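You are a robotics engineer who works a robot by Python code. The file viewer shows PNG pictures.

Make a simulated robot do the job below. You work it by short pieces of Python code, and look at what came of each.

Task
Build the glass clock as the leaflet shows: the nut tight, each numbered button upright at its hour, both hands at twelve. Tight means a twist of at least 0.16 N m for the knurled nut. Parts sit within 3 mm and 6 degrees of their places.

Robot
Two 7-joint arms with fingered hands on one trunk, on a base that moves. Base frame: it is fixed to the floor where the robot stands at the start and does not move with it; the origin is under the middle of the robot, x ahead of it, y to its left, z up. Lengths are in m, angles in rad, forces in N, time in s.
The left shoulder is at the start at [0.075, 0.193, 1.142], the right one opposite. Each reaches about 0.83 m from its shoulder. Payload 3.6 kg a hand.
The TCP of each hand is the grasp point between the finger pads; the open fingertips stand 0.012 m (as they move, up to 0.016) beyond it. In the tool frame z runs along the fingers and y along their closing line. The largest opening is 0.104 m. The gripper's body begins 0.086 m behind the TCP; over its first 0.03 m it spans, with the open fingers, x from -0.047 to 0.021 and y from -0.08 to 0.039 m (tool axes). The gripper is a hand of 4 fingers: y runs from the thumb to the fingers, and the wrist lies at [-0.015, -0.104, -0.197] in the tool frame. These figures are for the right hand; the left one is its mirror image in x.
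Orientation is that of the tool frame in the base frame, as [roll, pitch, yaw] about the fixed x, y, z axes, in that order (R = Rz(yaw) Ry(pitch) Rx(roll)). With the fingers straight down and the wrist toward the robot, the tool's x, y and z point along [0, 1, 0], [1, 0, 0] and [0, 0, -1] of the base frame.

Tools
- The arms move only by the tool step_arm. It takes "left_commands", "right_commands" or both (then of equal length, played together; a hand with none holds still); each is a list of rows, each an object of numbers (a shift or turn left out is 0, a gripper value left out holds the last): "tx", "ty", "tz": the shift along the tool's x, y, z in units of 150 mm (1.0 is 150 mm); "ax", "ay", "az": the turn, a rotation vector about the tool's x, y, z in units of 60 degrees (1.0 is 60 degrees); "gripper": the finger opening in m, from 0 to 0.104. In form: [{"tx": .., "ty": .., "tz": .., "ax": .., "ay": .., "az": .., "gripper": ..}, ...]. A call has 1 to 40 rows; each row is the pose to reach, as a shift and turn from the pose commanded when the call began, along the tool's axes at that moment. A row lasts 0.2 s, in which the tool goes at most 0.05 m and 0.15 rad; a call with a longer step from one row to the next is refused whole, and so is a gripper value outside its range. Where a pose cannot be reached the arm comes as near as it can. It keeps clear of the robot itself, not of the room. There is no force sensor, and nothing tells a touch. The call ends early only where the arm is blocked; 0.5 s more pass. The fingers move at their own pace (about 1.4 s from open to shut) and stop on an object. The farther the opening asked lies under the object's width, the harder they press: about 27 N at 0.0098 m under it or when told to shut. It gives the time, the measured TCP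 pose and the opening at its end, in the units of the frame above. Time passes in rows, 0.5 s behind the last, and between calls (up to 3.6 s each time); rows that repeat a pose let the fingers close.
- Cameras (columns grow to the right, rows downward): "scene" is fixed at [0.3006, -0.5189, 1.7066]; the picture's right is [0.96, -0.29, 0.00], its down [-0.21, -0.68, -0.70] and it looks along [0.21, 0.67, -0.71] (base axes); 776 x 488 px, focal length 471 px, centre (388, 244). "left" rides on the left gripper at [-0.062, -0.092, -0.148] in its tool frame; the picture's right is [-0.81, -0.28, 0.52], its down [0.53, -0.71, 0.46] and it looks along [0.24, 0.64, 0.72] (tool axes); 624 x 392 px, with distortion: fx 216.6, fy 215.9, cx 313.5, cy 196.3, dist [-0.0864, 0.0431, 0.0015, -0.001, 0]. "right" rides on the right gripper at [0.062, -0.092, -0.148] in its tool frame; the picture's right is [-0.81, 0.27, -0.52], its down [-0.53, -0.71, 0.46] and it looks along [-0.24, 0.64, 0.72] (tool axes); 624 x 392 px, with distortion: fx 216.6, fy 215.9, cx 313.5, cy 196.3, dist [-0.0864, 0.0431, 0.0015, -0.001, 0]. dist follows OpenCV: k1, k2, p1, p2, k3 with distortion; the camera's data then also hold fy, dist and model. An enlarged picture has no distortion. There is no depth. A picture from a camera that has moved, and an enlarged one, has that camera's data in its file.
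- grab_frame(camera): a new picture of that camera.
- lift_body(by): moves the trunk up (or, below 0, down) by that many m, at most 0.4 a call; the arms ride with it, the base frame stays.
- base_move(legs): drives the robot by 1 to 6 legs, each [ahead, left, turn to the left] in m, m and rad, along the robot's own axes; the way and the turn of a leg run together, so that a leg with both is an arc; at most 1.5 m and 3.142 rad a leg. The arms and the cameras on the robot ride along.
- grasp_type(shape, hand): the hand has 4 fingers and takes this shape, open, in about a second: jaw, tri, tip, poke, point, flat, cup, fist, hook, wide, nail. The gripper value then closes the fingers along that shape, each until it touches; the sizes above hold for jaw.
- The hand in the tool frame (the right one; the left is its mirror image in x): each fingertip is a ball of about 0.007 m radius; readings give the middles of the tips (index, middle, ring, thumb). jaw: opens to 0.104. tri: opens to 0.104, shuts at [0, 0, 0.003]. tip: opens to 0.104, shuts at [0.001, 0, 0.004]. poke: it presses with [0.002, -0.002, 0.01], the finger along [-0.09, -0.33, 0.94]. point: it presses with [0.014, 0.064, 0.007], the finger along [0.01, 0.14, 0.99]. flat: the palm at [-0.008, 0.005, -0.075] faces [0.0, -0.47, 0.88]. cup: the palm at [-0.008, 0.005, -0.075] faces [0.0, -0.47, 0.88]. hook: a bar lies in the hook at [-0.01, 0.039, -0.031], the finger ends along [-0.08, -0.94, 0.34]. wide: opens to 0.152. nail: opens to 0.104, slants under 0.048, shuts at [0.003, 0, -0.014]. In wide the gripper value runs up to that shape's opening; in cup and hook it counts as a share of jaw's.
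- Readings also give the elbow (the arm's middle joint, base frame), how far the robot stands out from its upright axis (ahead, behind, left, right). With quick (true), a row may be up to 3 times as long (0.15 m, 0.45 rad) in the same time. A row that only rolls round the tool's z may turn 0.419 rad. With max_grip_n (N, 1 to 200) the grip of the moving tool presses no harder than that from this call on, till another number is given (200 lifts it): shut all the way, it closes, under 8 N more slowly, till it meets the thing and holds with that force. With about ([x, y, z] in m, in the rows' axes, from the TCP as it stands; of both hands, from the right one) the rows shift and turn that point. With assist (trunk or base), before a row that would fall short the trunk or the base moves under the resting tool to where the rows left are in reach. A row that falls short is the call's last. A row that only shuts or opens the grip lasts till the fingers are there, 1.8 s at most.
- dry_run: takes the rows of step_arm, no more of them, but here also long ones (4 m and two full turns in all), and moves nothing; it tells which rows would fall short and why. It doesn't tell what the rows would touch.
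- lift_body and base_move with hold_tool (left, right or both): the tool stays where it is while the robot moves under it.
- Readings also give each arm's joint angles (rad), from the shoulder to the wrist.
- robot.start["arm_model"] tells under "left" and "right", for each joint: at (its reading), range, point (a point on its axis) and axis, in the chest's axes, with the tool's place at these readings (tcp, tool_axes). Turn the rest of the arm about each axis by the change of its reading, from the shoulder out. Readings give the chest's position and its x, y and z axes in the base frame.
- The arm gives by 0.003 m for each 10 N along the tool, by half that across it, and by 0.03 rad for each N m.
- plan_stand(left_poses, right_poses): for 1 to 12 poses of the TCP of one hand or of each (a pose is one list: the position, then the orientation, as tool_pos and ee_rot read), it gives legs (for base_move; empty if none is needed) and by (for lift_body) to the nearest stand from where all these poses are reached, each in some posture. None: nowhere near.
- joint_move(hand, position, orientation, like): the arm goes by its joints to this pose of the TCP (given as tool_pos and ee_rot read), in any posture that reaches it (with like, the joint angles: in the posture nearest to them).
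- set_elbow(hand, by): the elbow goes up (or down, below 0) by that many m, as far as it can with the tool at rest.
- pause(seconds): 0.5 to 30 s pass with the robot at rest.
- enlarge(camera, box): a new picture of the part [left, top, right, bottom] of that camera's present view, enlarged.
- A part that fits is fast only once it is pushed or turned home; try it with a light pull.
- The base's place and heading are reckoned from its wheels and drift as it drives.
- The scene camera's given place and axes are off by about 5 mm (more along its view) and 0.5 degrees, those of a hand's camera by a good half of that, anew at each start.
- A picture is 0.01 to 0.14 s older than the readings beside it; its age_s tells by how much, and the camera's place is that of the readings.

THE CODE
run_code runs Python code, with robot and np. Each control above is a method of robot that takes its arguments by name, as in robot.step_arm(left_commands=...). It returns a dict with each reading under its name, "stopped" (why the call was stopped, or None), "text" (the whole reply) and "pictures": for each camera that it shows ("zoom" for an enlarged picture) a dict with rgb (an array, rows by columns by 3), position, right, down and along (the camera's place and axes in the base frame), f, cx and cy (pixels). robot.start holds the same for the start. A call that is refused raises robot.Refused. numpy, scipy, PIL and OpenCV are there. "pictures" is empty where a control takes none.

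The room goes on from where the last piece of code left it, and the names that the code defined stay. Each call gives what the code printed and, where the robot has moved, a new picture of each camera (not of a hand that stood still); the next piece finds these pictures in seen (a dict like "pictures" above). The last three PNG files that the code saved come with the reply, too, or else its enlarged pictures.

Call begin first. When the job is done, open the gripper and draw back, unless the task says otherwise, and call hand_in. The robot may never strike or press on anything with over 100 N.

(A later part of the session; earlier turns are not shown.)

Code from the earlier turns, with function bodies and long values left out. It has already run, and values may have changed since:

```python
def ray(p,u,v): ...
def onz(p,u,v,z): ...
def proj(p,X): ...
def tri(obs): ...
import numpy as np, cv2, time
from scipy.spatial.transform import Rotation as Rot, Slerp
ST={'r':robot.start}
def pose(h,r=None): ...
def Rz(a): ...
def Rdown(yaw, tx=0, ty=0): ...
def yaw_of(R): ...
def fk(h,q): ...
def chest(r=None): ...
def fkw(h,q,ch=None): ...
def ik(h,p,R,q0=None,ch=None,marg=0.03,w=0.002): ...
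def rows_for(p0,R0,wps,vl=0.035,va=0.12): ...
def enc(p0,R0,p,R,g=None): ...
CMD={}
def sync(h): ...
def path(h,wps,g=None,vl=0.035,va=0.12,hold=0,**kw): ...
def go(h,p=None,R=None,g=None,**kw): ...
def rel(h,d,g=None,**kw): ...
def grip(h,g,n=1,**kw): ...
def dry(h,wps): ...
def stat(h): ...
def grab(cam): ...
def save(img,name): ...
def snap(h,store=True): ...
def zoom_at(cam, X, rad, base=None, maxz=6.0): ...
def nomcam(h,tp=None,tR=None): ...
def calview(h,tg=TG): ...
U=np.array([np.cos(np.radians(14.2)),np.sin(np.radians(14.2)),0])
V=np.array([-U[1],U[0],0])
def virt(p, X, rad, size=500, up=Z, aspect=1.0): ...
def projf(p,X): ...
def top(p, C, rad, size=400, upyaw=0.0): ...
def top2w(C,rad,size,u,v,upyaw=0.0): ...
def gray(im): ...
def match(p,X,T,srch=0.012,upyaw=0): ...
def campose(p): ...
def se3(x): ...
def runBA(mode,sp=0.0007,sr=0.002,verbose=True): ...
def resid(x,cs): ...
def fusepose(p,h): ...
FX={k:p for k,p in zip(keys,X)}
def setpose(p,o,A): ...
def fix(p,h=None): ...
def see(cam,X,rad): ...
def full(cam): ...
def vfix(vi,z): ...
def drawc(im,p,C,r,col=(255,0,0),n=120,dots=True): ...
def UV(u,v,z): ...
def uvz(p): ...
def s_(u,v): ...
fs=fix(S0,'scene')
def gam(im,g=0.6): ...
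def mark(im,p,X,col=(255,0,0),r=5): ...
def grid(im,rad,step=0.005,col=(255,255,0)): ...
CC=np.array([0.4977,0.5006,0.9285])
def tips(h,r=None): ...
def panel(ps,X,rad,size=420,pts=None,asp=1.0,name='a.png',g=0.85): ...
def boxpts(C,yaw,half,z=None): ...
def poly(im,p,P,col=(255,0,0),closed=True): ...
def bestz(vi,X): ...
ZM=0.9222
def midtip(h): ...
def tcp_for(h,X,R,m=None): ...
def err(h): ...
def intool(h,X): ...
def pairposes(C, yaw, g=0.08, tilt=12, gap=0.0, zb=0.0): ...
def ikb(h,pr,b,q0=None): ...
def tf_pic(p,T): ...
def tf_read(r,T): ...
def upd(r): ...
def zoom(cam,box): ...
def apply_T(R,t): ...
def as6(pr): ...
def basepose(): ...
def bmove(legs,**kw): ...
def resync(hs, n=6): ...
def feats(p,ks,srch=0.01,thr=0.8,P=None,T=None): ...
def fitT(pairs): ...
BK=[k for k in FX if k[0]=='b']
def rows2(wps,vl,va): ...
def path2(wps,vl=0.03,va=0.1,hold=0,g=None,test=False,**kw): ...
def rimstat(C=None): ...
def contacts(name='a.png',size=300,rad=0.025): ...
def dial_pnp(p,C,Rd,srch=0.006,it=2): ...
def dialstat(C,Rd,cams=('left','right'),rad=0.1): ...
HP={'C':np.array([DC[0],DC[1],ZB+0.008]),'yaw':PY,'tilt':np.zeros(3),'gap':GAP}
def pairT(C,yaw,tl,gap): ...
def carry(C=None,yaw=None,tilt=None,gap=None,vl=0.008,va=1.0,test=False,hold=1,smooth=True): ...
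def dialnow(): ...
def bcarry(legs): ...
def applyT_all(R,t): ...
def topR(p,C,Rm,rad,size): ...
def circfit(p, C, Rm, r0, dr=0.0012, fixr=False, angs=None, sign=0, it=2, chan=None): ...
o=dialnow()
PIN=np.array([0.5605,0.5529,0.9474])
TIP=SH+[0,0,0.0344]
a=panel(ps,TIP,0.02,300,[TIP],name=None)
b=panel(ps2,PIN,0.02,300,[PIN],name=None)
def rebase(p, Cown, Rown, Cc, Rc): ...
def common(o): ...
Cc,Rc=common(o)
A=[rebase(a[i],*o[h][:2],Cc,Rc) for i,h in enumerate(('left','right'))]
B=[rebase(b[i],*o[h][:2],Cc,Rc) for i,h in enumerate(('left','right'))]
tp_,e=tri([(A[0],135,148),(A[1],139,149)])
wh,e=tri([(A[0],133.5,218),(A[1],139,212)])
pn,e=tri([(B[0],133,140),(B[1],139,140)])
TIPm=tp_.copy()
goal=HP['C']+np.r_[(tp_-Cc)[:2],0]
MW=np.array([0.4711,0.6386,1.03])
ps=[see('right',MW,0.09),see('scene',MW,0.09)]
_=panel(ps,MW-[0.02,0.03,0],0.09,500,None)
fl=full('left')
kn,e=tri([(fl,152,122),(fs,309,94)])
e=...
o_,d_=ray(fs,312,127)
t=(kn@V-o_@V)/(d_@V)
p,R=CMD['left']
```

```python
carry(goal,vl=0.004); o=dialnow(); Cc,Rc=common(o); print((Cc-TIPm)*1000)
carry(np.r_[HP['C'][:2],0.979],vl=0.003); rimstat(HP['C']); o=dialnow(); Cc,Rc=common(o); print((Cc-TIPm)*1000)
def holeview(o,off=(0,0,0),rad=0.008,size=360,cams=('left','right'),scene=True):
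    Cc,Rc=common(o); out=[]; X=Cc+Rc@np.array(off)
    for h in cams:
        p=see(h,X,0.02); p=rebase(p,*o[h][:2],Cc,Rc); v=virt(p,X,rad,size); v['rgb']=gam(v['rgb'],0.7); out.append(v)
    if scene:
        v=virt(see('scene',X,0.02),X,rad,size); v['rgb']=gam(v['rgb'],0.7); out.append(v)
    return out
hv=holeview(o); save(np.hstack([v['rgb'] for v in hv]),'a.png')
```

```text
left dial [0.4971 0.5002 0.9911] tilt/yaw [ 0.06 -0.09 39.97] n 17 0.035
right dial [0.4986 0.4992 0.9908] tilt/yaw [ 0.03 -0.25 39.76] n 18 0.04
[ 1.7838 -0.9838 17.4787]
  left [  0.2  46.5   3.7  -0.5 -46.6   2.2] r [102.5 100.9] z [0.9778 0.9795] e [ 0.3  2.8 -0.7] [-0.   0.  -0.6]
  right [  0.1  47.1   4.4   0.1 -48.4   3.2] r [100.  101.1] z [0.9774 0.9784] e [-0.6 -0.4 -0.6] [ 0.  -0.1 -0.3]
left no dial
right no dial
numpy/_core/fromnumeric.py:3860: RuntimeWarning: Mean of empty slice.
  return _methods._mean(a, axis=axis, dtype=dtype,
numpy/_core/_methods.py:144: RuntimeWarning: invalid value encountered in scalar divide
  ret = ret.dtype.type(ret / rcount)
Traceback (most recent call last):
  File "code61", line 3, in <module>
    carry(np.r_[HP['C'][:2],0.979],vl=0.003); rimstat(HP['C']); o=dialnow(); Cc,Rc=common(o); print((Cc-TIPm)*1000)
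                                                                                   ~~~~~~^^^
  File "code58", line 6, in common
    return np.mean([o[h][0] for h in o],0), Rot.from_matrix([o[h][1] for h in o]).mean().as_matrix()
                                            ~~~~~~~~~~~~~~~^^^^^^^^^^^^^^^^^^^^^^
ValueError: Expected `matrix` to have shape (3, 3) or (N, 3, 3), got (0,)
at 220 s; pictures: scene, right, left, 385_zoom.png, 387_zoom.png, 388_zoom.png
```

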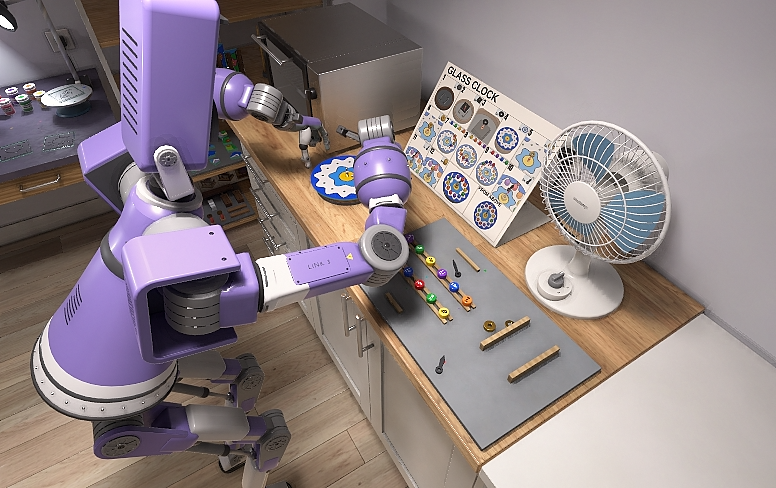

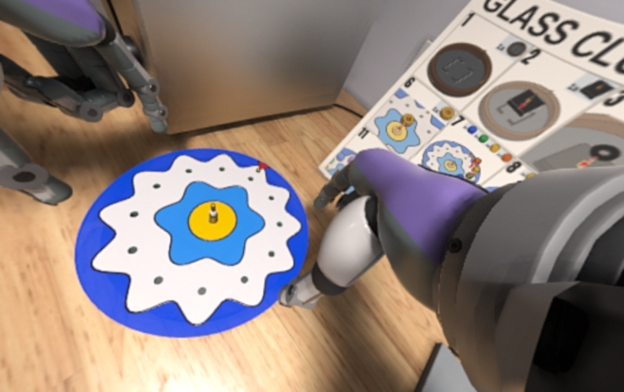

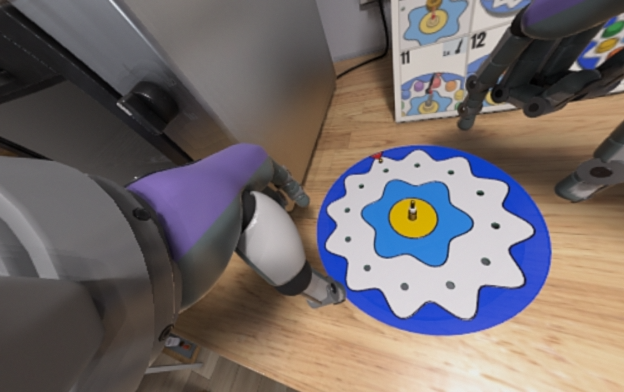

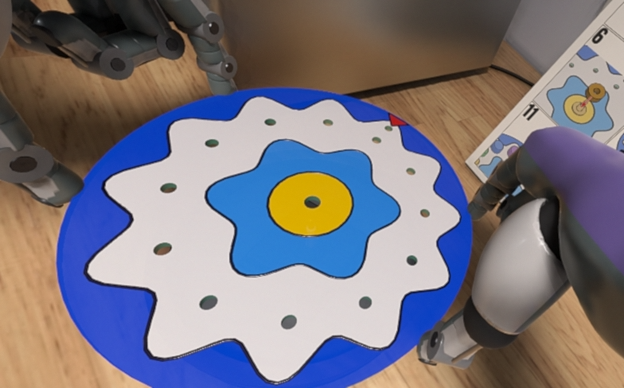

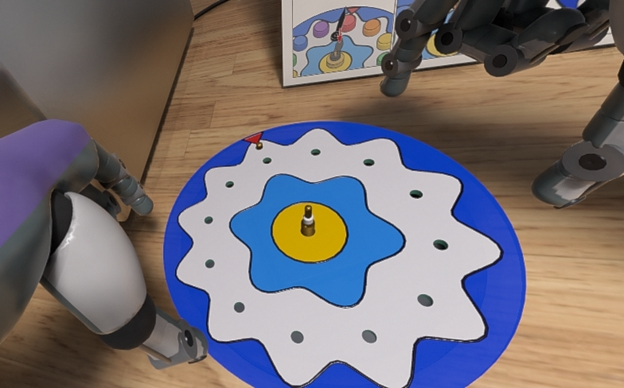

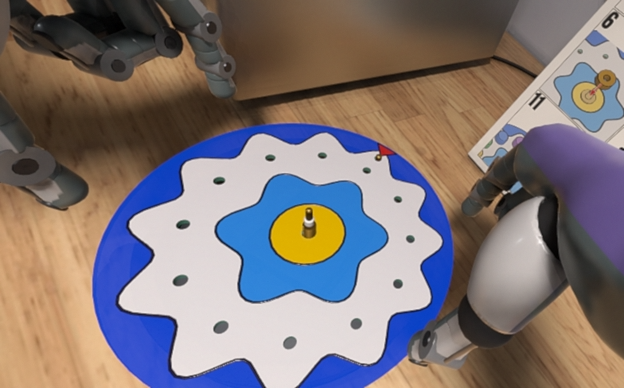

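```python
o=dialstat(np.array([TIPm[0],TIPm[1],0.9445]),Rz(39.9)); Cc,Rc=common(o)
def holeview(o,off=(0,0,0),rad=0.008,size=360,cams=('left','right')):
    Cc,Rc=common(o); out=[]; X=Cc+Rc@np.array(off)
    for h in cams:
        p=see(h,X,max(0.02,rad)); p=rebase(p,*o[h][:2],Cc,Rc); v=virt(p,X,rad,size); v['rgb']=gam(v['rgb'],0.7); out.append(v)
    return out
hv=holeview(o,(0,0,0.012),0.02,300)+holeview(o,(0.082,0,0),0.012,300)
save(np.hstack([v['rgb'] for v in hv]),'a.png')
save(np.hstack([topR(o[h][2],o[h][0],o[h][1],0.105,600) for h in o]),'b.png')
```

```text
left dial [0.4959 0.5    0.9443] tilt/yaw [ 0.21 -0.04 40.33] n 16 0.028
right dial [0.4961 0.499  0.945 ] tilt/yaw [ 0.07 -0.28 40.25] n 17 0.042
at 220 s; pictures: a.png, b.png
```

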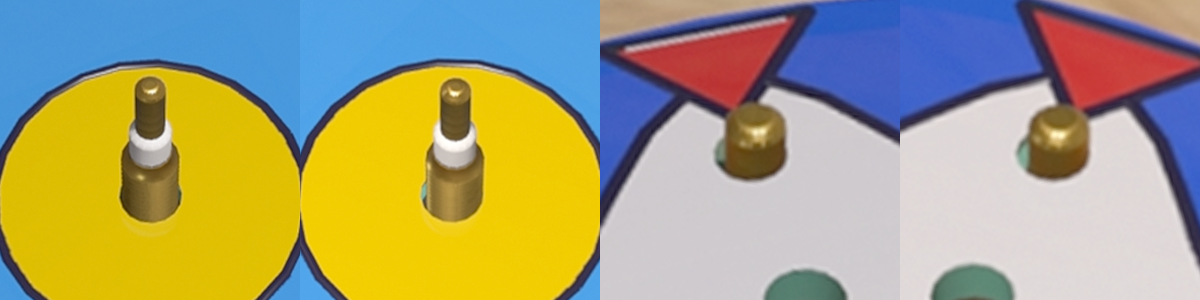

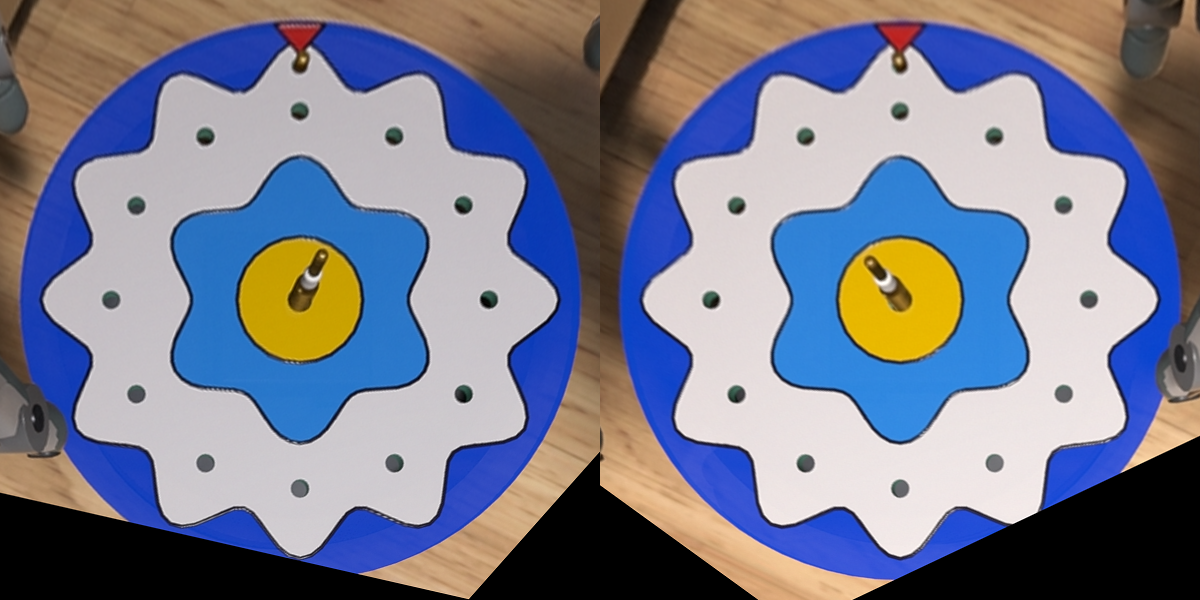

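```python
DCn=Cc.copy(); DRn=Rc.copy()
W={h:(CMD[h][0]+[0,0,0.05],CMD[h][1]) for h in CMD}
W2={'left':(UV(0.50,0.40,1.07),Rdown(30)),'right':(UV(0.56,0.08,1.06),Rdown(20))}
W3={'left':(UV(0.50,0.40,1.07),Rdown(30)),'right':(UV(0.60,-0.30,1.02),Rdown(14))}
path2([W,W2,W3],hold=2); stat('left'); stat('right')
X=UV(0.635,-0.215,0.925)
ps=[see('right',X,0.06),see('scene',X,0.06)]
save(np.hstack([grid(gam(top(p,X,0.05,600,14.2),0.8),0.05) for p in ps]),'a.png')
```

```text
left p=[0.3868 0.5139 1.0702] yaw=29.7 z=[ 0.002  0.005 -1.   ] w=0.0759 q=[ 2.6   1.27 -1.65  2.4   1.34 -1.62  1.36] elb=[0.1  0.68 1.21] e=[0.2 3.4 0.2] ea=[ 0.28 -0.14 -0.26]
right p=[ 0.6513 -0.1441  1.0195] yaw=13.9 z=[-0.005  0.004 -1.   ] w=0.0799 q=[ 1.72  1.45 -0.95  1.68  1.42 -1.2   0.23] elb=[ 0.29 -0.28  1.14] e=[-4.  -0.4 -0.5] ea=[ 0.23  0.27 -0.07]
at 225 s; pictures: scene, right, left, a.png
```

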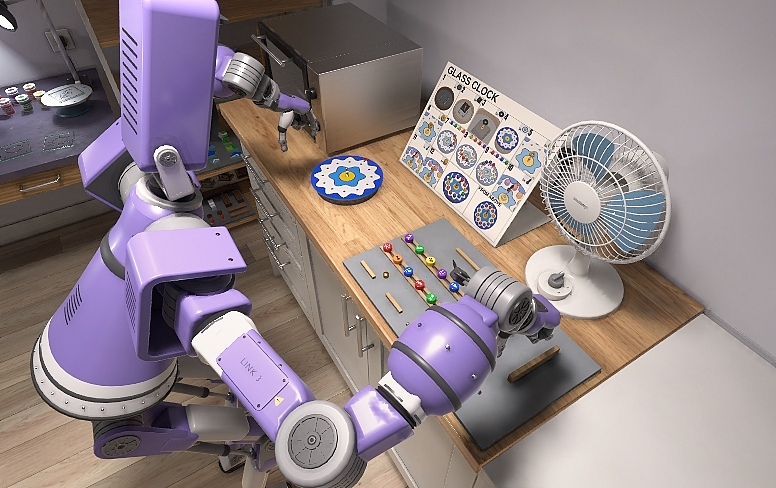

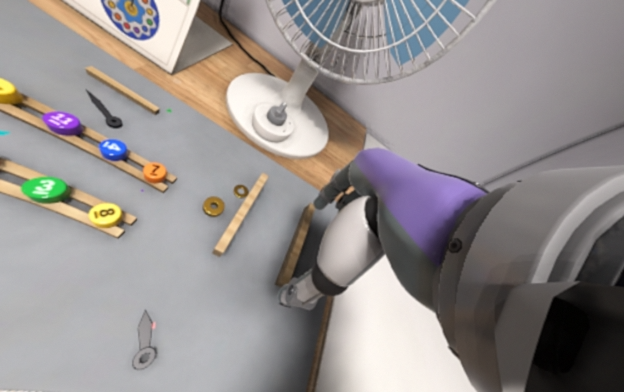

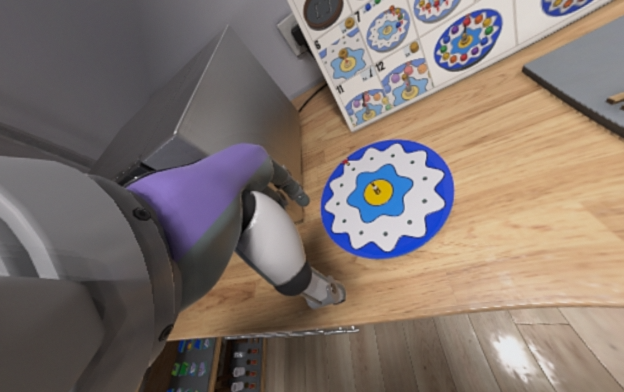

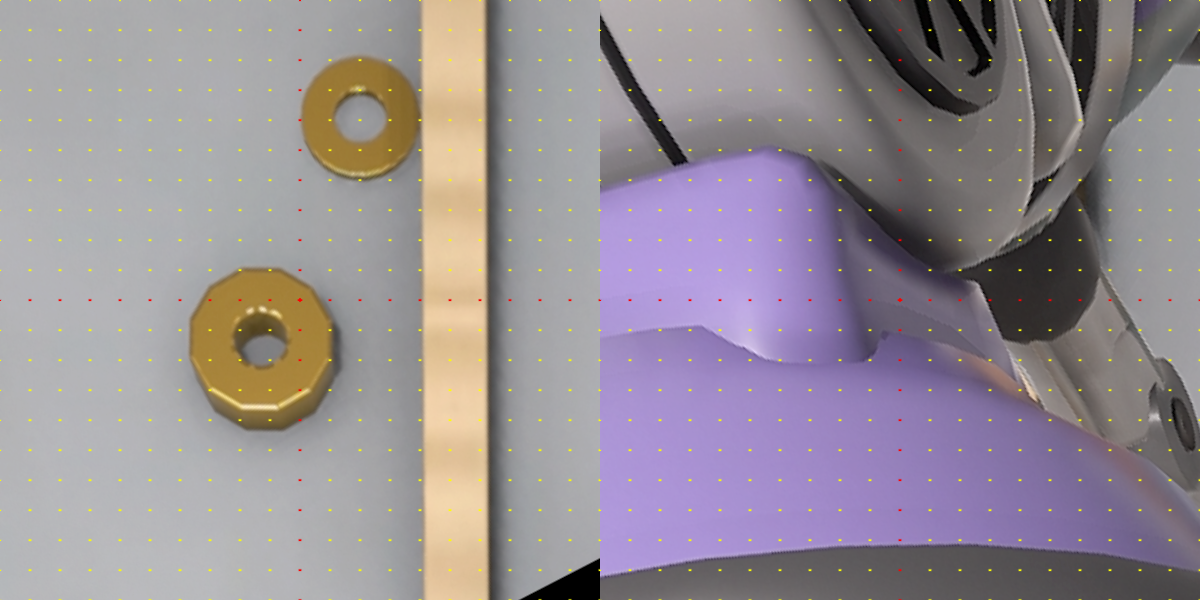

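```python
BW=top2w(X,0.05,600,360,117,14.2); NT=top2w(X,0.05,600,261,339,14.2); print(uvz(BW),uvz(NT))
tests=[('bw',BW*[1,1,0]+[0,0,0.912],[14]),('nut',NT*[1,1,0]+[0,0,0.93],[-20,14]),('hour',np.array([0.522,-0.11,0.912]),[-40,-10]),('b8',FX[('b',8)],[-45,0,45]),('b7',FX[('b',7)],[-45,0,45]),('b12',FX[('b',12)],[-45,0,45,75]),('case',np.r_[CC[:2],0.96],[-30,0,45,90,110,130])]
for hd,u,v in [(14,0.08,0.155),(14,0.08,0.0),(14,0.1,-0.04),(0,0.08,0.05),(0,0.1,0.0),(-5,0.1,0.05)]:
    b=np.r_[UV(u,v,0)[:2],hd]; s=''
    for nm,P,ys in tests:
        s+=f' {nm}:'+','.join(str(int(round(1000*ikb('left',(P,Rdown(y)),b)[1]))) for y in ys)
    print(hd,u,v,s)
```

```text
[ 0.6654 -0.2251  0.925 ] [ 0.6284 -0.2086  0.925 ]
14 0.08 0.155  bw:110 nut:61,91 hour:52,77 b8:0,19,73 b7:4,26,78 b12:0,0,0,0 case:0,0,0,0,0,0
14 0.08 0.0  bw:7 nut:0,0 hour:0,0 b8:0,0,0 b7:0,0,0 b12:0,0,0,0 case:0,0,0,0,0,0
14 0.1 -0.04  bw:0 nut:0,0 hour:0,0 b8:0,0,0 b7:0,0,0 b12:0,0,0,0 case:0,0,0,0,0,0
0 0.08 0.05  bw:0 nut:0,0 hour:0,0 b8:0,0,0 b7:0,0,0 b12:0,0,0,0 case:0,0,0,0,0,0
0 0.1 0.0  bw:0 nut:0,0 hour:0,0 b8:0,0,0 b7:0,0,0 b12:0,10,0,0 case:0,0,0,0,2,3
-5 0.1 0.05  bw:0 nut:0,0 hour:0,0 b8:0,0,0 b7:0,0,0 b12:0,13,0,0 case:0,0,0,0,0,0
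at 225 s; pictures: none, as the robot has not moved
```

```python
go('right',UV(0.50,-0.22,1.08),Rdown(14))
def drive_to(P,hd):
    b,B=basepose(); d=B.T@(np.r_[P[:2],0]-np.r_[b[:2],0]); a=np.radians(hd)-np.arctan2(B[1,0],B[0,0])
    return bmove([[float(d[0]),float(d[1]),0.0],[0.0,0.0,float(a)]])
r=drive_to(UV(0.08,0.05,0),0); print(basepose())
resync(['left','right'])
p=see('left',(0.58,0.1,0.94),0.13); f=feats(p,BK,srch=0.015); print([(k[1],((FX[k]-y)[:2]*1000).round(1).tolist(),round(s,2)) for k,y,s in f])
R,t,x,e=fitT([(y,FX[k]) for k,y,s in f]); print(x,e); apply_T(R,t)
rs=dial_pnp(see('scene',DCn,0.075),DCn+[0.0015,0,0],DRn); print(rs[0],Rot.from_matrix(rs[1]).as_euler('xyz',degrees=True),rs[2:])
save(np.zeros((4,4,3),np.uint8),'a.png')
```

```text
(array([0.0721, 0.0668, 0.    ]), array([[ 1.    , -0.0019,  0.    ],
       [ 0.0019,  1.    ,  0.    ],
       [ 0.    ,  0.    ,  1.    ]]))
left resync [-6.46  5.29 -0.43  0.19 -0.18 -0.06] sd [0.33 0.46 0.4  0.07 0.06 0.15]
right resync [-6.39  3.8  -0.63 -0.03 -0.01  0.1 ] sd [0.47 0.49 1.12 0.07 0.06 0.19]
[(5, [1.9, -0.8], 0.97), (9, [1.8, -1.1], 0.97), (2, [1.8, -1.2], 0.99), (11, [1.7, -1.4], 0.97), (12, [1.7, -0.7], 0.97), (1, [1.7, -0.9], 0.98), (10, [1.5, -1.1], 0.89), (6, [1.4, -1.2], 0.95), (4, [1.7, -1.7], 0.98), (7, [1.6, -1.9], 0.99), (3, [1.5, -1.5], 0.98)]
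[ 0.0017 -0.0012 -0.1568] 0.00012931649381300175
[0.4974 0.5003 0.944 ] [-0.034  -0.0896 40.1665] (11, np.float64(0.005393627403904588))
at 232 s; pictures: scene, right, left
```

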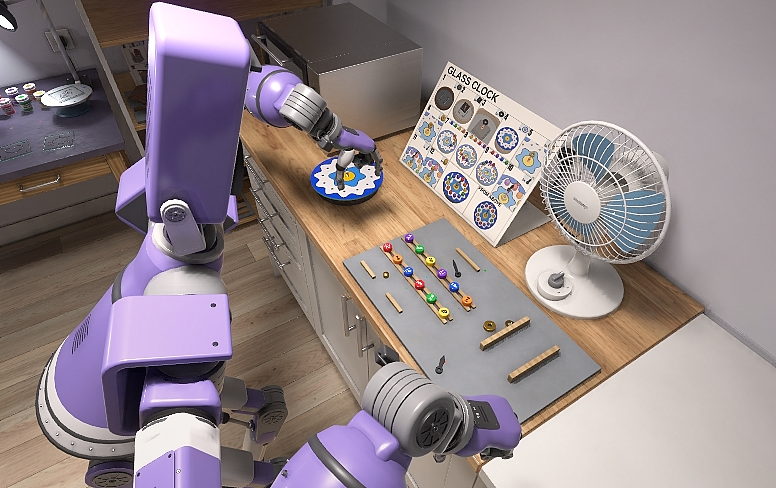

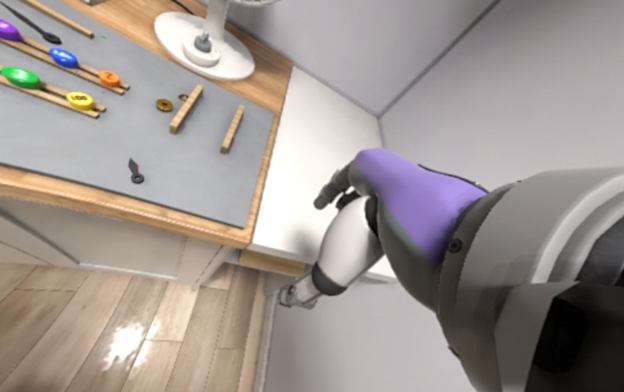

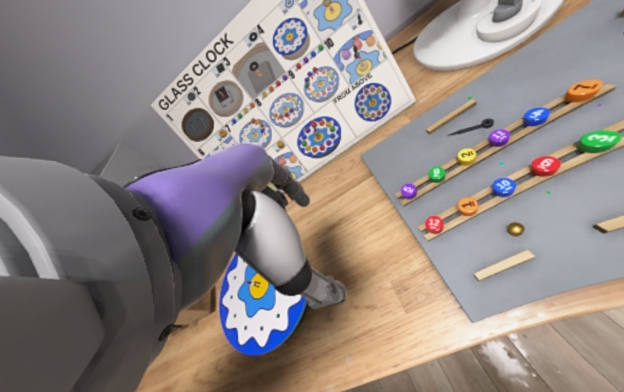

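```python
DCn=np.array([0.4974,0.5003,0.9443]); DYn=40.17
go('left',UV(0.60,-0.13,1.0),Rdown(0),g=0.04,hold=2); stat('left')
X=UV(0.645,-0.215,0.925)
pl=see('left',X,0.045); psn=see('scene',X,0.045)
for zz,nm in ((0.9235,'a.png'),(0.931,'b.png')):
    save(np.hstack([grid(gam(top(p,np.r_[X[:2],zz],0.035,490,14.2),0.8),0.035) for p in (pl,psn)]),nm)
```

```text
left p=[0.6136 0.0205 0.999 ] yaw=0.1 z=[-0.003 -0.004 -1.   ] w=0.0389 q=[ 2.33  0.28 -1.71  1.74  1.14 -1.4   1.53] elb=[0.44 0.32 1.22] e=[ 0.  -0.7 -1. ] ea=[-0.23  0.15  0.13]
at 235 s; pictures: scene, left, a.png, b.png
```

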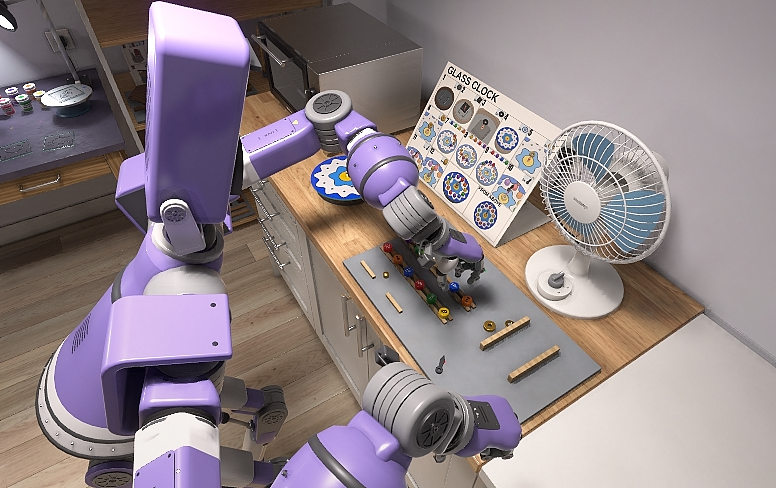

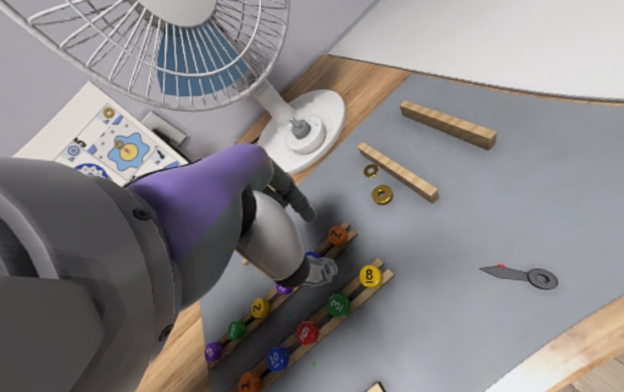

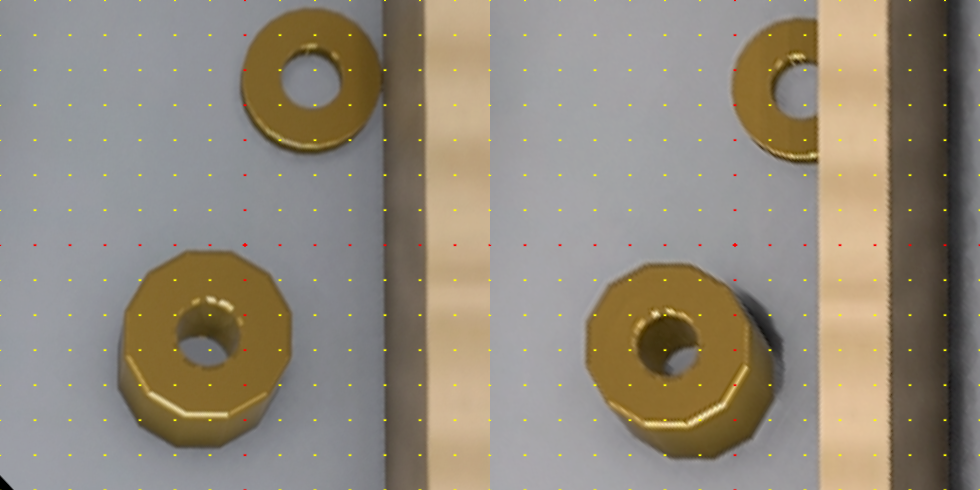

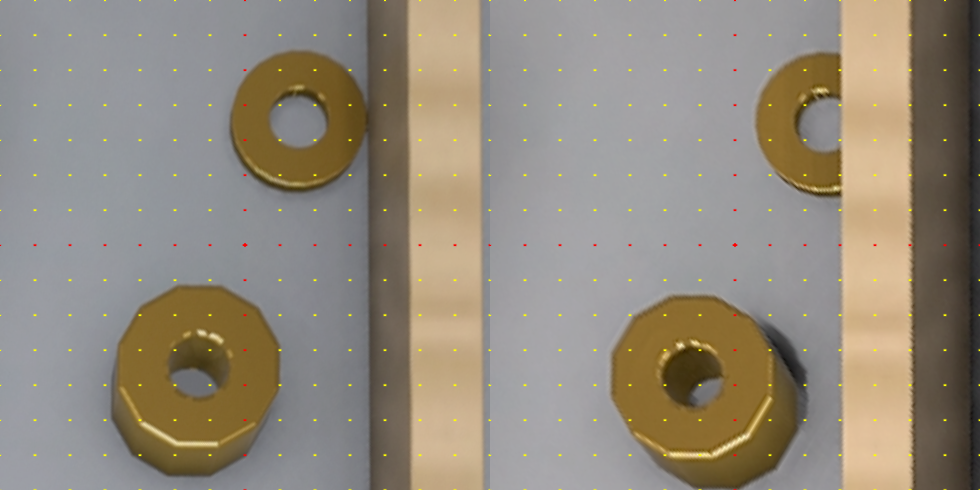

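```python
NT=UV(0.6275,-0.2087,0.9305); BW=UV(0.6684,-0.2245,0.9235)
R=Rdown(14); grip('left',0.034); print(ST['r']['left_fingertips'],ST['r']['left_grip_width'])
MT=np.array([0,0,0.0034])
go('left',tcp_for('left',[NT[0],NT[1],ZM+0.04],R,MT),R,vl=0.02)
go('left',tcp_for('left',[NT[0],NT[1],ZM+0.011],R,MT),vl=0.008,hold=1)
for i in range(4):
    rel('left',[0,0,-0.001]); print(round((CMD['left'][0]+R@MT)[2]-ZM,4),*err('left'),ST['r']['left_fingertips'][0],ST['r']['left_fingertips'][3])
X=NT.copy(); ps=[see('left',X,0.04),see('scene',X,0.04)]
vs=panel(ps,X,0.03,420,tips('left')[[0,3]],g=0.7)
```

```text
[[-0.0004, 0.0229, 0.0041], [0.0087, -0.0043, -0.0486], [0.0248, -0.0077, -0.0554], [-0.0006, -0.0232, 0.0018]] 0.0332
0.01 [ 0.0835  1.6166 -1.7   ] [-0.0219  0.0886 -0.1725] [-0.0004, 0.0246, 0.0033] [-0.0005, -0.025, 0.0028]
0.009 [-0.0178  0.1167  0.7   ] [-0.1194  0.0054 -0.1725] [-0.0004, 0.0246, 0.0033] [-0.0005, -0.025, 0.0028]
0.008 [-0.0178  0.1167  1.7   ] [-0.1194  0.0054 -0.1725] [-0.0004, 0.0246, 0.0033] [-0.0005, -0.025, 0.0028]
0.007 [-0.0178  0.1167  2.5   ] [-0.0893 -0.1161 -0.1724] [-0.0004, 0.0246, 0.0033] [-0.0005, -0.025, 0.0028]
at 241 s; pictures: scene, left, a.png
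```

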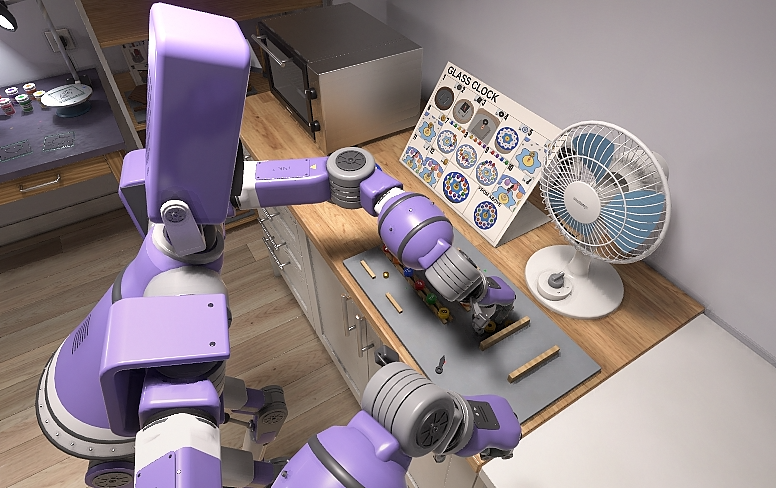

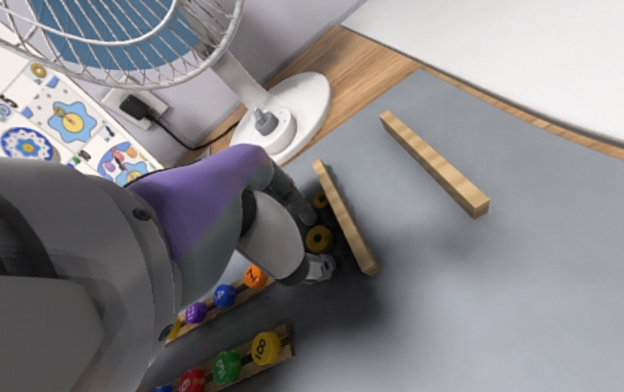

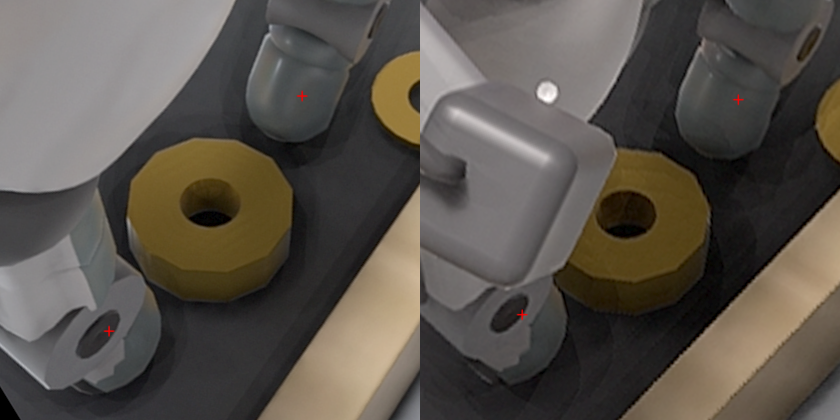

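```python
rel('left',[0,0,0.002],hold=1); print(*err('left'))
r=grip('left',0.0,max_grip_n=8); r=grip('left',0.0,n=4); print(r['left_grip_width'],r['left_fingertips'],*err('left'))
rel('left',[0,0,0.012],vl=0.004,hold=1); print(ST['r']['left_grip_width'],ST['r']['left_fingertips'])
X=NT+[0,0,0.01]; ps=[see('left',X,0.04),see('scene',X,0.04)]
vs=panel(ps,X,0.03,420,tips('left')[[0,3]],g=0.7)
```

```text
[-0.1179  0.0168  0.7   ] [-0.0082  0.033  -0.1725]
0.018 [[-0.0013, 0.0153, 0.0037], [0.008, -0.0035, -0.0582], [0.0253, -0.0048, -0.0664], [0.0002, -0.0172, 0.0027]] [-0.0177  0.2167  1.1   ] [-0.1332  0.061  -0.1726]
0.0145 [[-0.0013, 0.0087, 0.0032], [0.0084, -0.0021, -0.0602], [0.025, -0.0041, -0.0654], [0.0001, -0.014, 0.0015]]
at 245 s; pictures: scene, left, a.png
```

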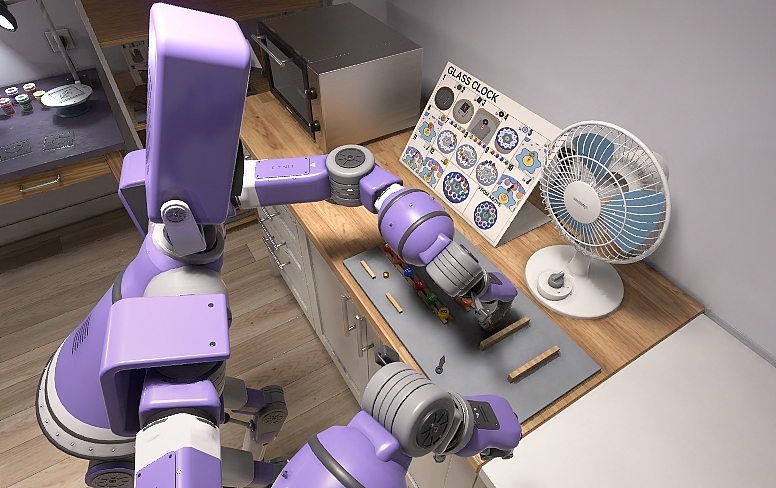

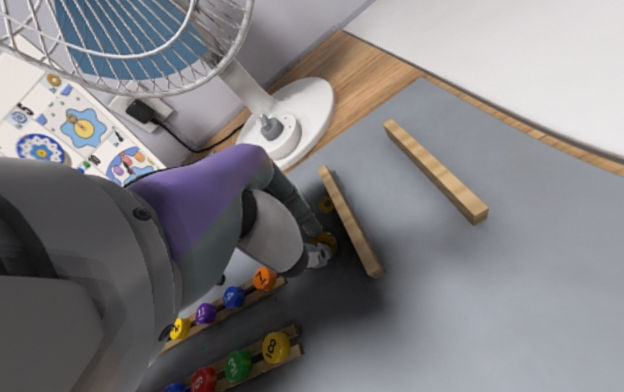

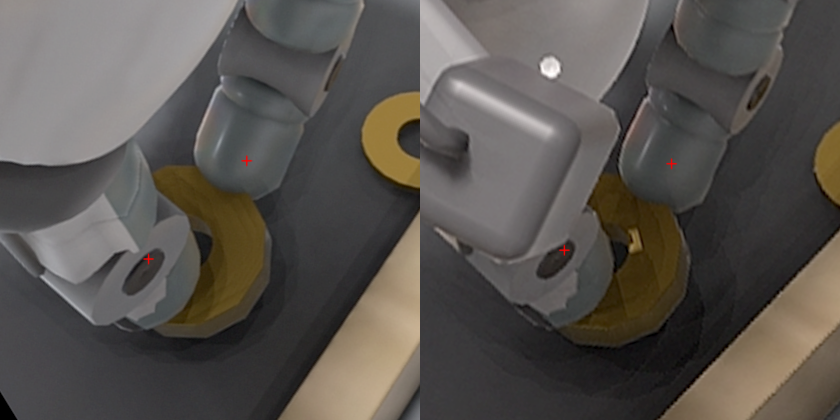

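```python
rel('left',[0,0,-0.002]); grip('left',0.036,n=3); rel('left',[0,0,0.04],vl=0.01,hold=1)
upd(robot.grasp_type(shape='nail',hand='left')); grip('left',0.034,n=2); print(ST['r']['left_grip_width'],ST['r']['left_fingertips'])
pl=see('left',NT,0.04); psn=see('scene',NT,0.04)
save(np.hstack([grid(gam(top(p,NT,0.03,420,14.2),0.7),0.03) for p in (pl,psn)]),'a.png')
```

```text
0.0347 [[-0.0018, 0.024, -0.014], [0.0077, -0.0038, -0.0472], [0.0253, -0.0061, -0.0556], [-0.0022, -0.0256, -0.0149]]
at 251 s; pictures: scene, left, a.png
```

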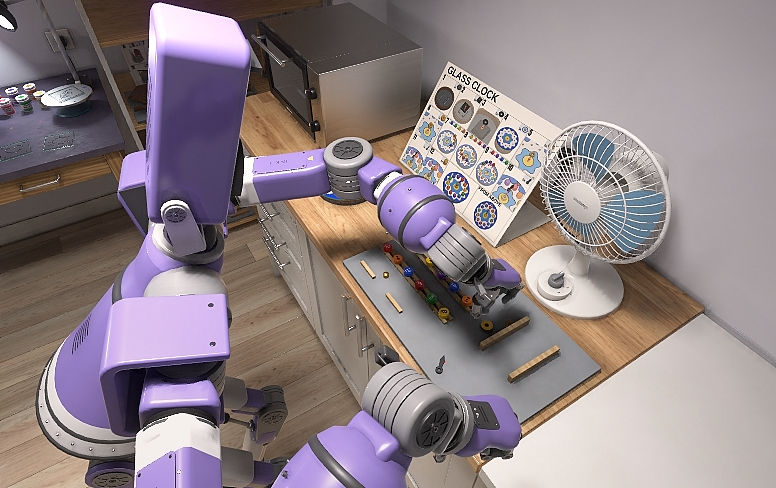

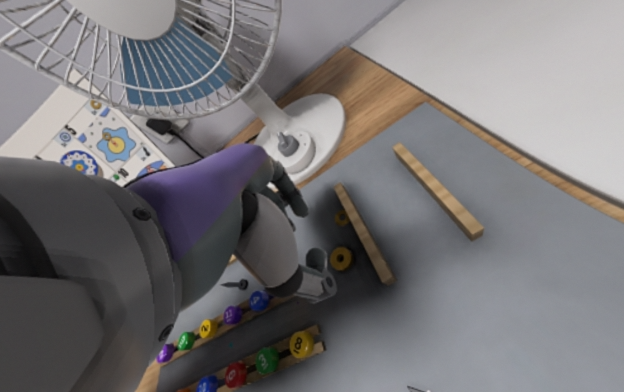

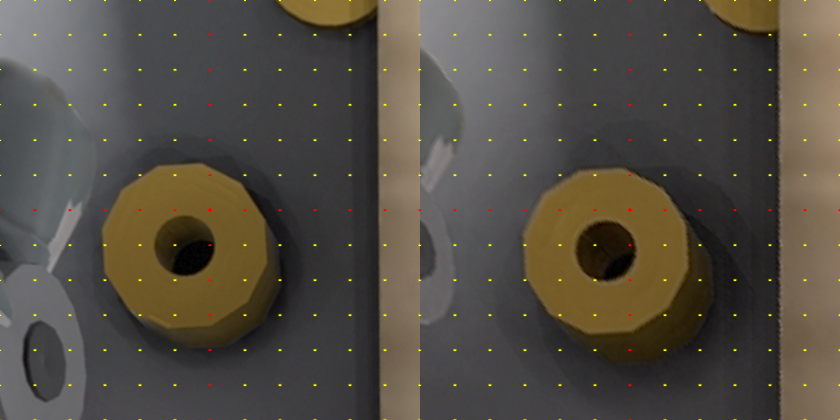

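```python
NT=NT-0.0054*U+0.0035*V
MN=np.array([-0.0022,-0.001,-0.0144])
R=Rdown(14)
go('left',tcp_for('left',[NT[0],NT[1],ZM+0.014],R,MN),R,vl=0.01,hold=1)
go('left',tcp_for('left',[NT[0],NT[1],ZM+0.0055],R,MN),vl=0.003,hold=1); print(*err('left'))
r=grip('left',0.0,max_grip_n=6); r=grip('left',0.0,n=5); print(r['left_grip_width'],r['left_fingertips'],*err('left'))
rel('left',[0,0,0.008],vl=0.004,hold=1); print(ST['r']['left_grip_width'],ST['r']['left_fingertips'])
X=NT+[0,0,0.006]; ps=[see('left',X,0.04),see('scene',X,0.04)]
vs=panel(ps,X,0.03,420,tips('left')[[0,3]],g=0.7)
```

```text
[0.8424 1.0759 1.3   ] [-0.0892 -0.1162 -0.0578]
0.0182 [[-0.0036, 0.0154, -0.0142], [0.0088, -0.0029, -0.0573], [0.0248, -0.0052, -0.0654], [-0.0027, -0.0167, -0.0154]] [1.0422 0.7757 1.4   ] [-0.0893 -0.1161 -0.1724]
0.0173 [[-0.0032, 0.0161, -0.013], [0.0073, -0.0026, -0.0574], [0.0247, -0.0035, -0.0655], [-0.0027, -0.0167, -0.0154]]
at 257 s; pictures: scene, left, a.png
```

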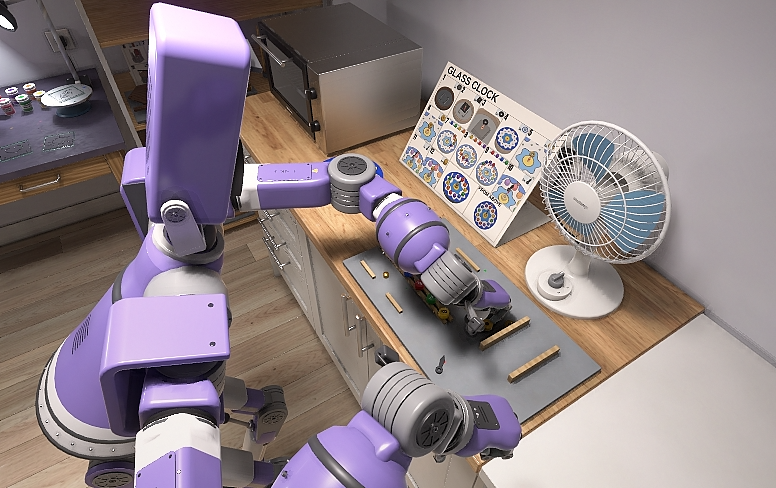

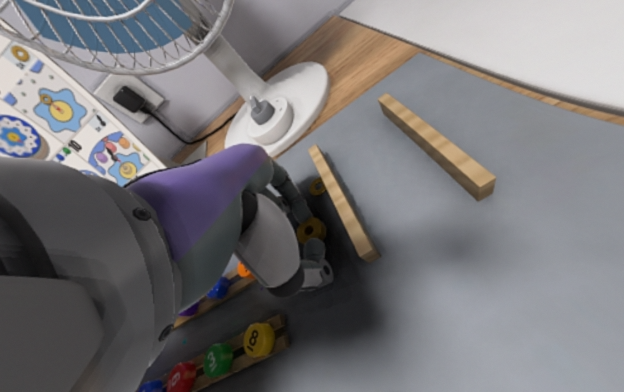

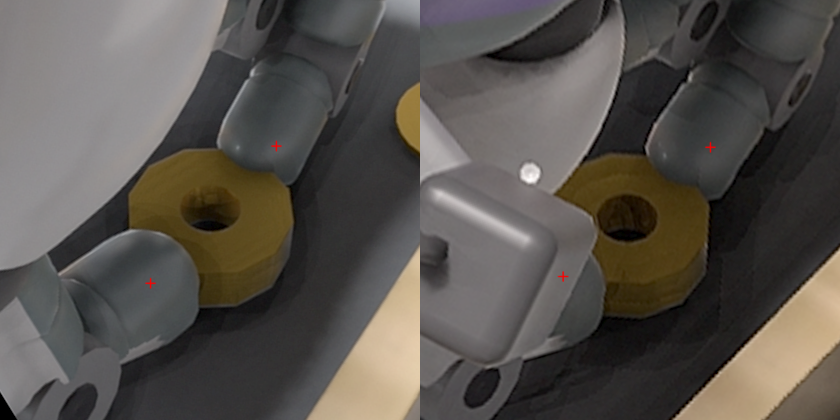

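```python
NT2=UV(0.535,-0.18,0.9305)
rel('left',[0,0,0.006]); go('left',tcp_for('left',[NT2[0],NT2[1],ZM+0.0195],R,MN),vl=0.012)
go('left',tcp_for('left',[NT2[0],NT2[1],ZM+0.0068],R,MN),vl=0.003,hold=1); print(*err('left'))
grip('left',0.034,n=3); rel('left',[0,0,0.04],vl=0.01)
grip('left',0.029,n=3); print(ST['r']['left_grip_width'],ST['r']['left_fingertips'])
Rw=Rdown(14.2,0,-5)
go('left',tcp_for('left',BW*[1,1,0]+[0,0,ZM+0.045]+0.001*V,Rw,MN),Rw,vl=0.02)
go('left',tcp_for('left',BW*[1,1,0]+[0,0,ZM+0.028]+0.001*V,Rw,MN),vl=0.008,hold=2); stat('left')
X=BW+[0,0,0.015]; ps=[see('left',X,0.04),see('scene',X,0.04)]
vs=panel(ps,X,0.035,480,np.vstack([tips('left')[[0,3]],BW]),g=0.7)
```

```text
[ 0.0651  0.5914 -0.1   ] [-0.0082  0.033  -0.0579]
0.0296 [[-0.0019, 0.0218, -0.0144], [0.0093, -0.0033, -0.0473], [0.0242, -0.0064, -0.0552], [-0.0021, -0.0218, -0.0157]]
left p=[ 0.7038 -0.0509  0.9368] yaw=14.3 z=[ 0.02  -0.085 -0.996] w=0.0293 q=[ 2.02 -0.08 -1.54  1.07  0.87 -1.4   1.48] elb=[0.45 0.21 1.13] e=[0.3 0.6 1.1] ea=[-0.01  0.09  0.14]
at 268 s; pictures: scene, left, a.png
```

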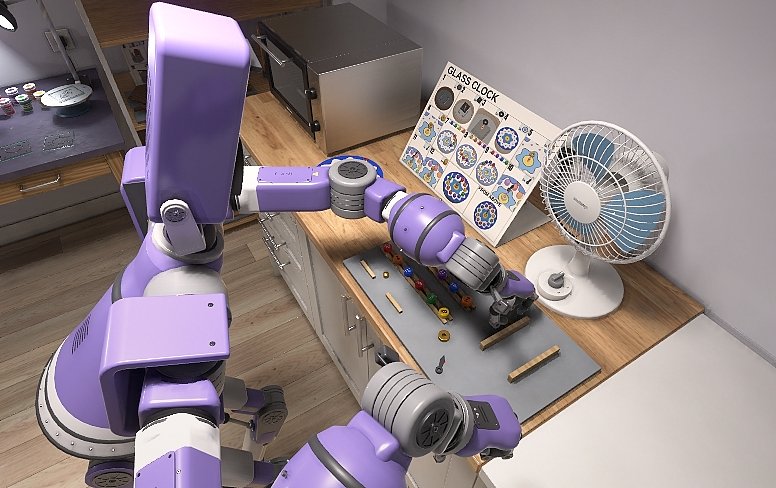

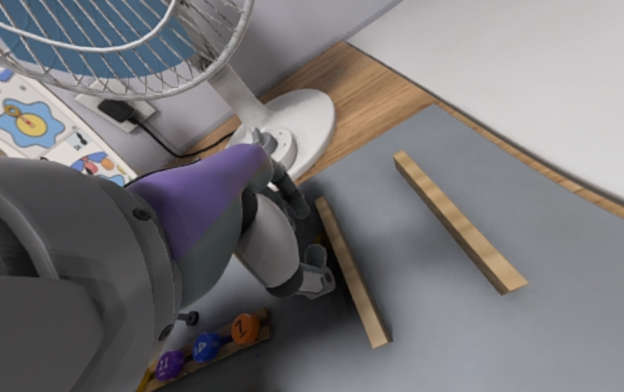

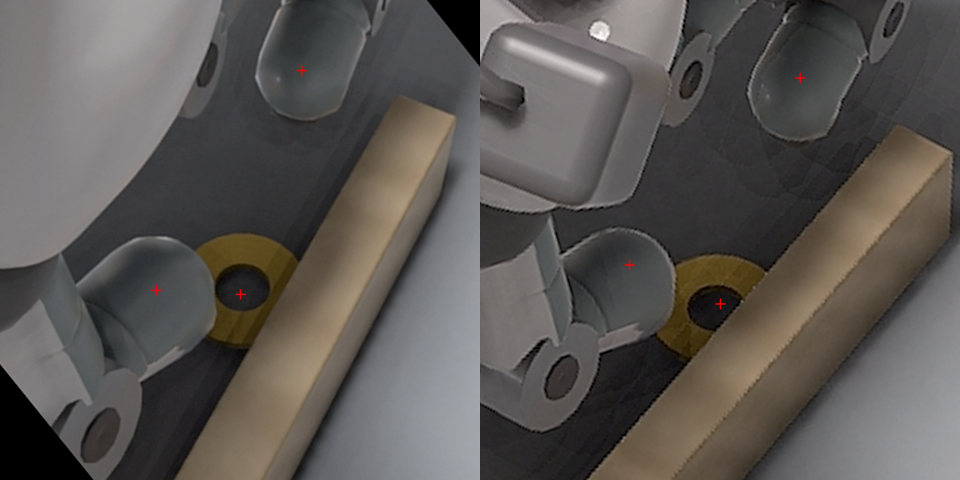

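```python
go('left',tcp_for('left',BW*[1,1,0]+[0,0,ZM+0.011]+0.0006*V,Rw,MN),vl=0.004,hold=1); print(*err('left'),ST['r']['left_fingertips'])
go('left',tcp_for('left',BW*[1,1,0]+[0,0,ZM+0.004]+0.0006*V,Rw,MN),vl=0.002,hold=1); print(*err('left'),ST['r']['left_fingertips'])
r=grip('left',0.0,max_grip_n=5); r=grip('left',0.0,n=5); print(r['left_grip_width'],r['left_fingertips'],*err('left'))
rel('left',[0,0,0.008],vl=0.004); rel('left',[0,0,0.022]+0.004*V,vl=0.008,hold=1); print(ST['r']['left_grip_width'],ST['r']['left_fingertips'])
X=BW+[0,0,0.028]+0.004*V; ps=[see('left',X,0.04),see('scene',X,0.04)]
vs=panel(ps,X,0.025,450,tips('left')[[0,3]],g=0.7)
```

```text
[-0.6392  0.5282 -0.1631] [0.1034 0.1201 0.1353] [[-0.0019, 0.0218, -0.0144], [0.0093, -0.0033, -0.0473], [0.0242, -0.0064, -0.0552], [-0.0021, -0.0218, -0.0157]]
[-0.8395  0.1283  2.1369] [-0.1187  0.0636  0.1352] [[-0.0019, 0.0218, -0.0144], [0.0093, -0.0033, -0.0473], [0.0242, -0.0064, -0.0552], [-0.0015, -0.0217, -0.0163]]
0.0139 [[-0.0028, 0.0131, -0.0143], [0.0084, -0.0027, -0.055], [0.0252, -0.0065, -0.0626], [-0.0031, -0.0163, -0.0152]] [-1.239   0.7287  4.1369] [-0.1711 -0.1959 -0.0155]
0.0146 [[-0.0028, 0.0134, -0.0143], [0.0079, -0.003, -0.054], [0.0248, -0.0055, -0.0623], [-0.0028, -0.0163, -0.015]]
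at 274 s; pictures: scene, left, a.png
```

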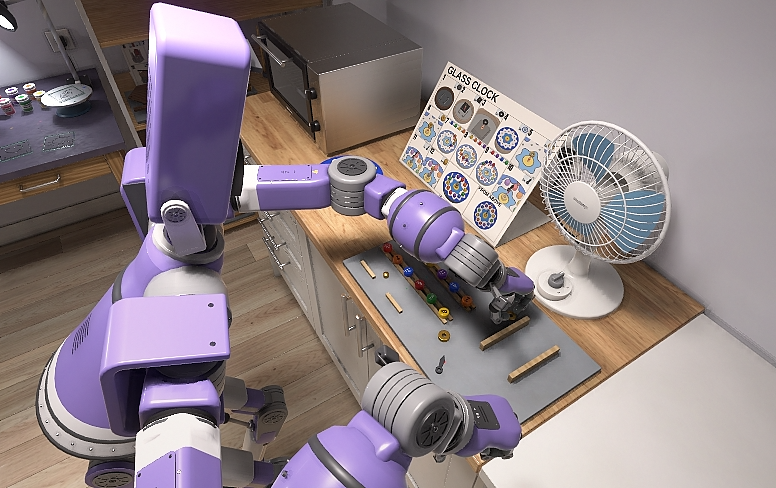

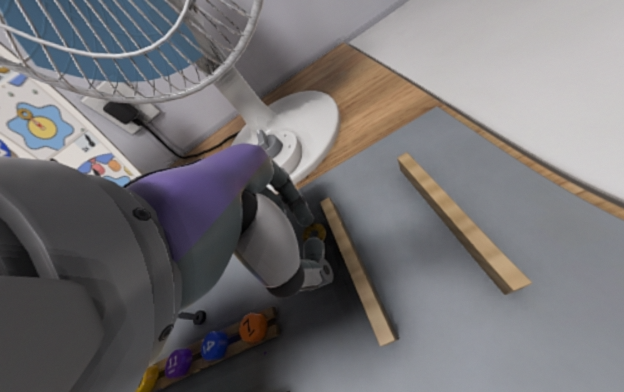

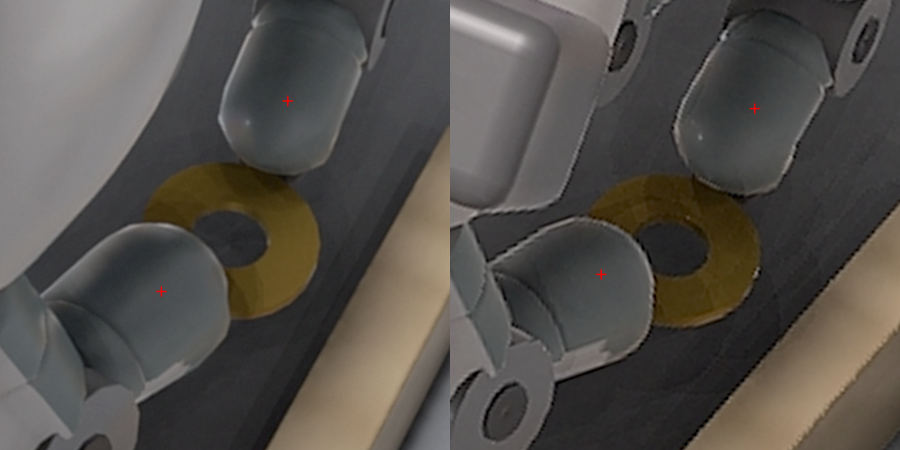

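```python
Xw,e=tri([(vs[0],231,239),(vs[1],224,248)]); print(intool('left',Xw),e)
off=np.array([-0.0028,-0.0015,-0.009]); SH=np.array([0.4975,0.5005,0.9385]); TIP=SH+[0,0,0.0348]
R=Rdown(0,0,-5)
path('left',[(CMD['left'][0]+[-0.03,0.02,0.045],Rw),((0.56,0.25,1.0),Rdown(5,0,-5)),(TIP+[0,0,0.025]-R@off,R)],vl=0.02)
go('left',TIP+[0,0,0.004]-R@off,vl=0.007,hold=2); stat('left')
X=TIP-[0,0,0.004]
ps=[see('left',X,0.03),see('scene',X,0.03)]
vs=panel(ps,X,0.022,500,[TIP,TIP+[0,0,0.004],SH+[0,0,0.0058]],g=0.7)
```

```text
[-0.0026 -0.0011 -0.0067] [0.0005 0.0005]
left p=[0.4985 0.5022 0.9684] yaw=-0.2 z=[-0.004 -0.089 -0.996] w=0.0146 q=[ 2.    1.78 -1.45  2.    1.53 -0.95  0.27] elb=[0.11 0.57 1.15] e=[-0.5 -0.3  0.3] ea=[-0.1   0.21 -0.23]
at 282 s; pictures: scene, left, a.png
```

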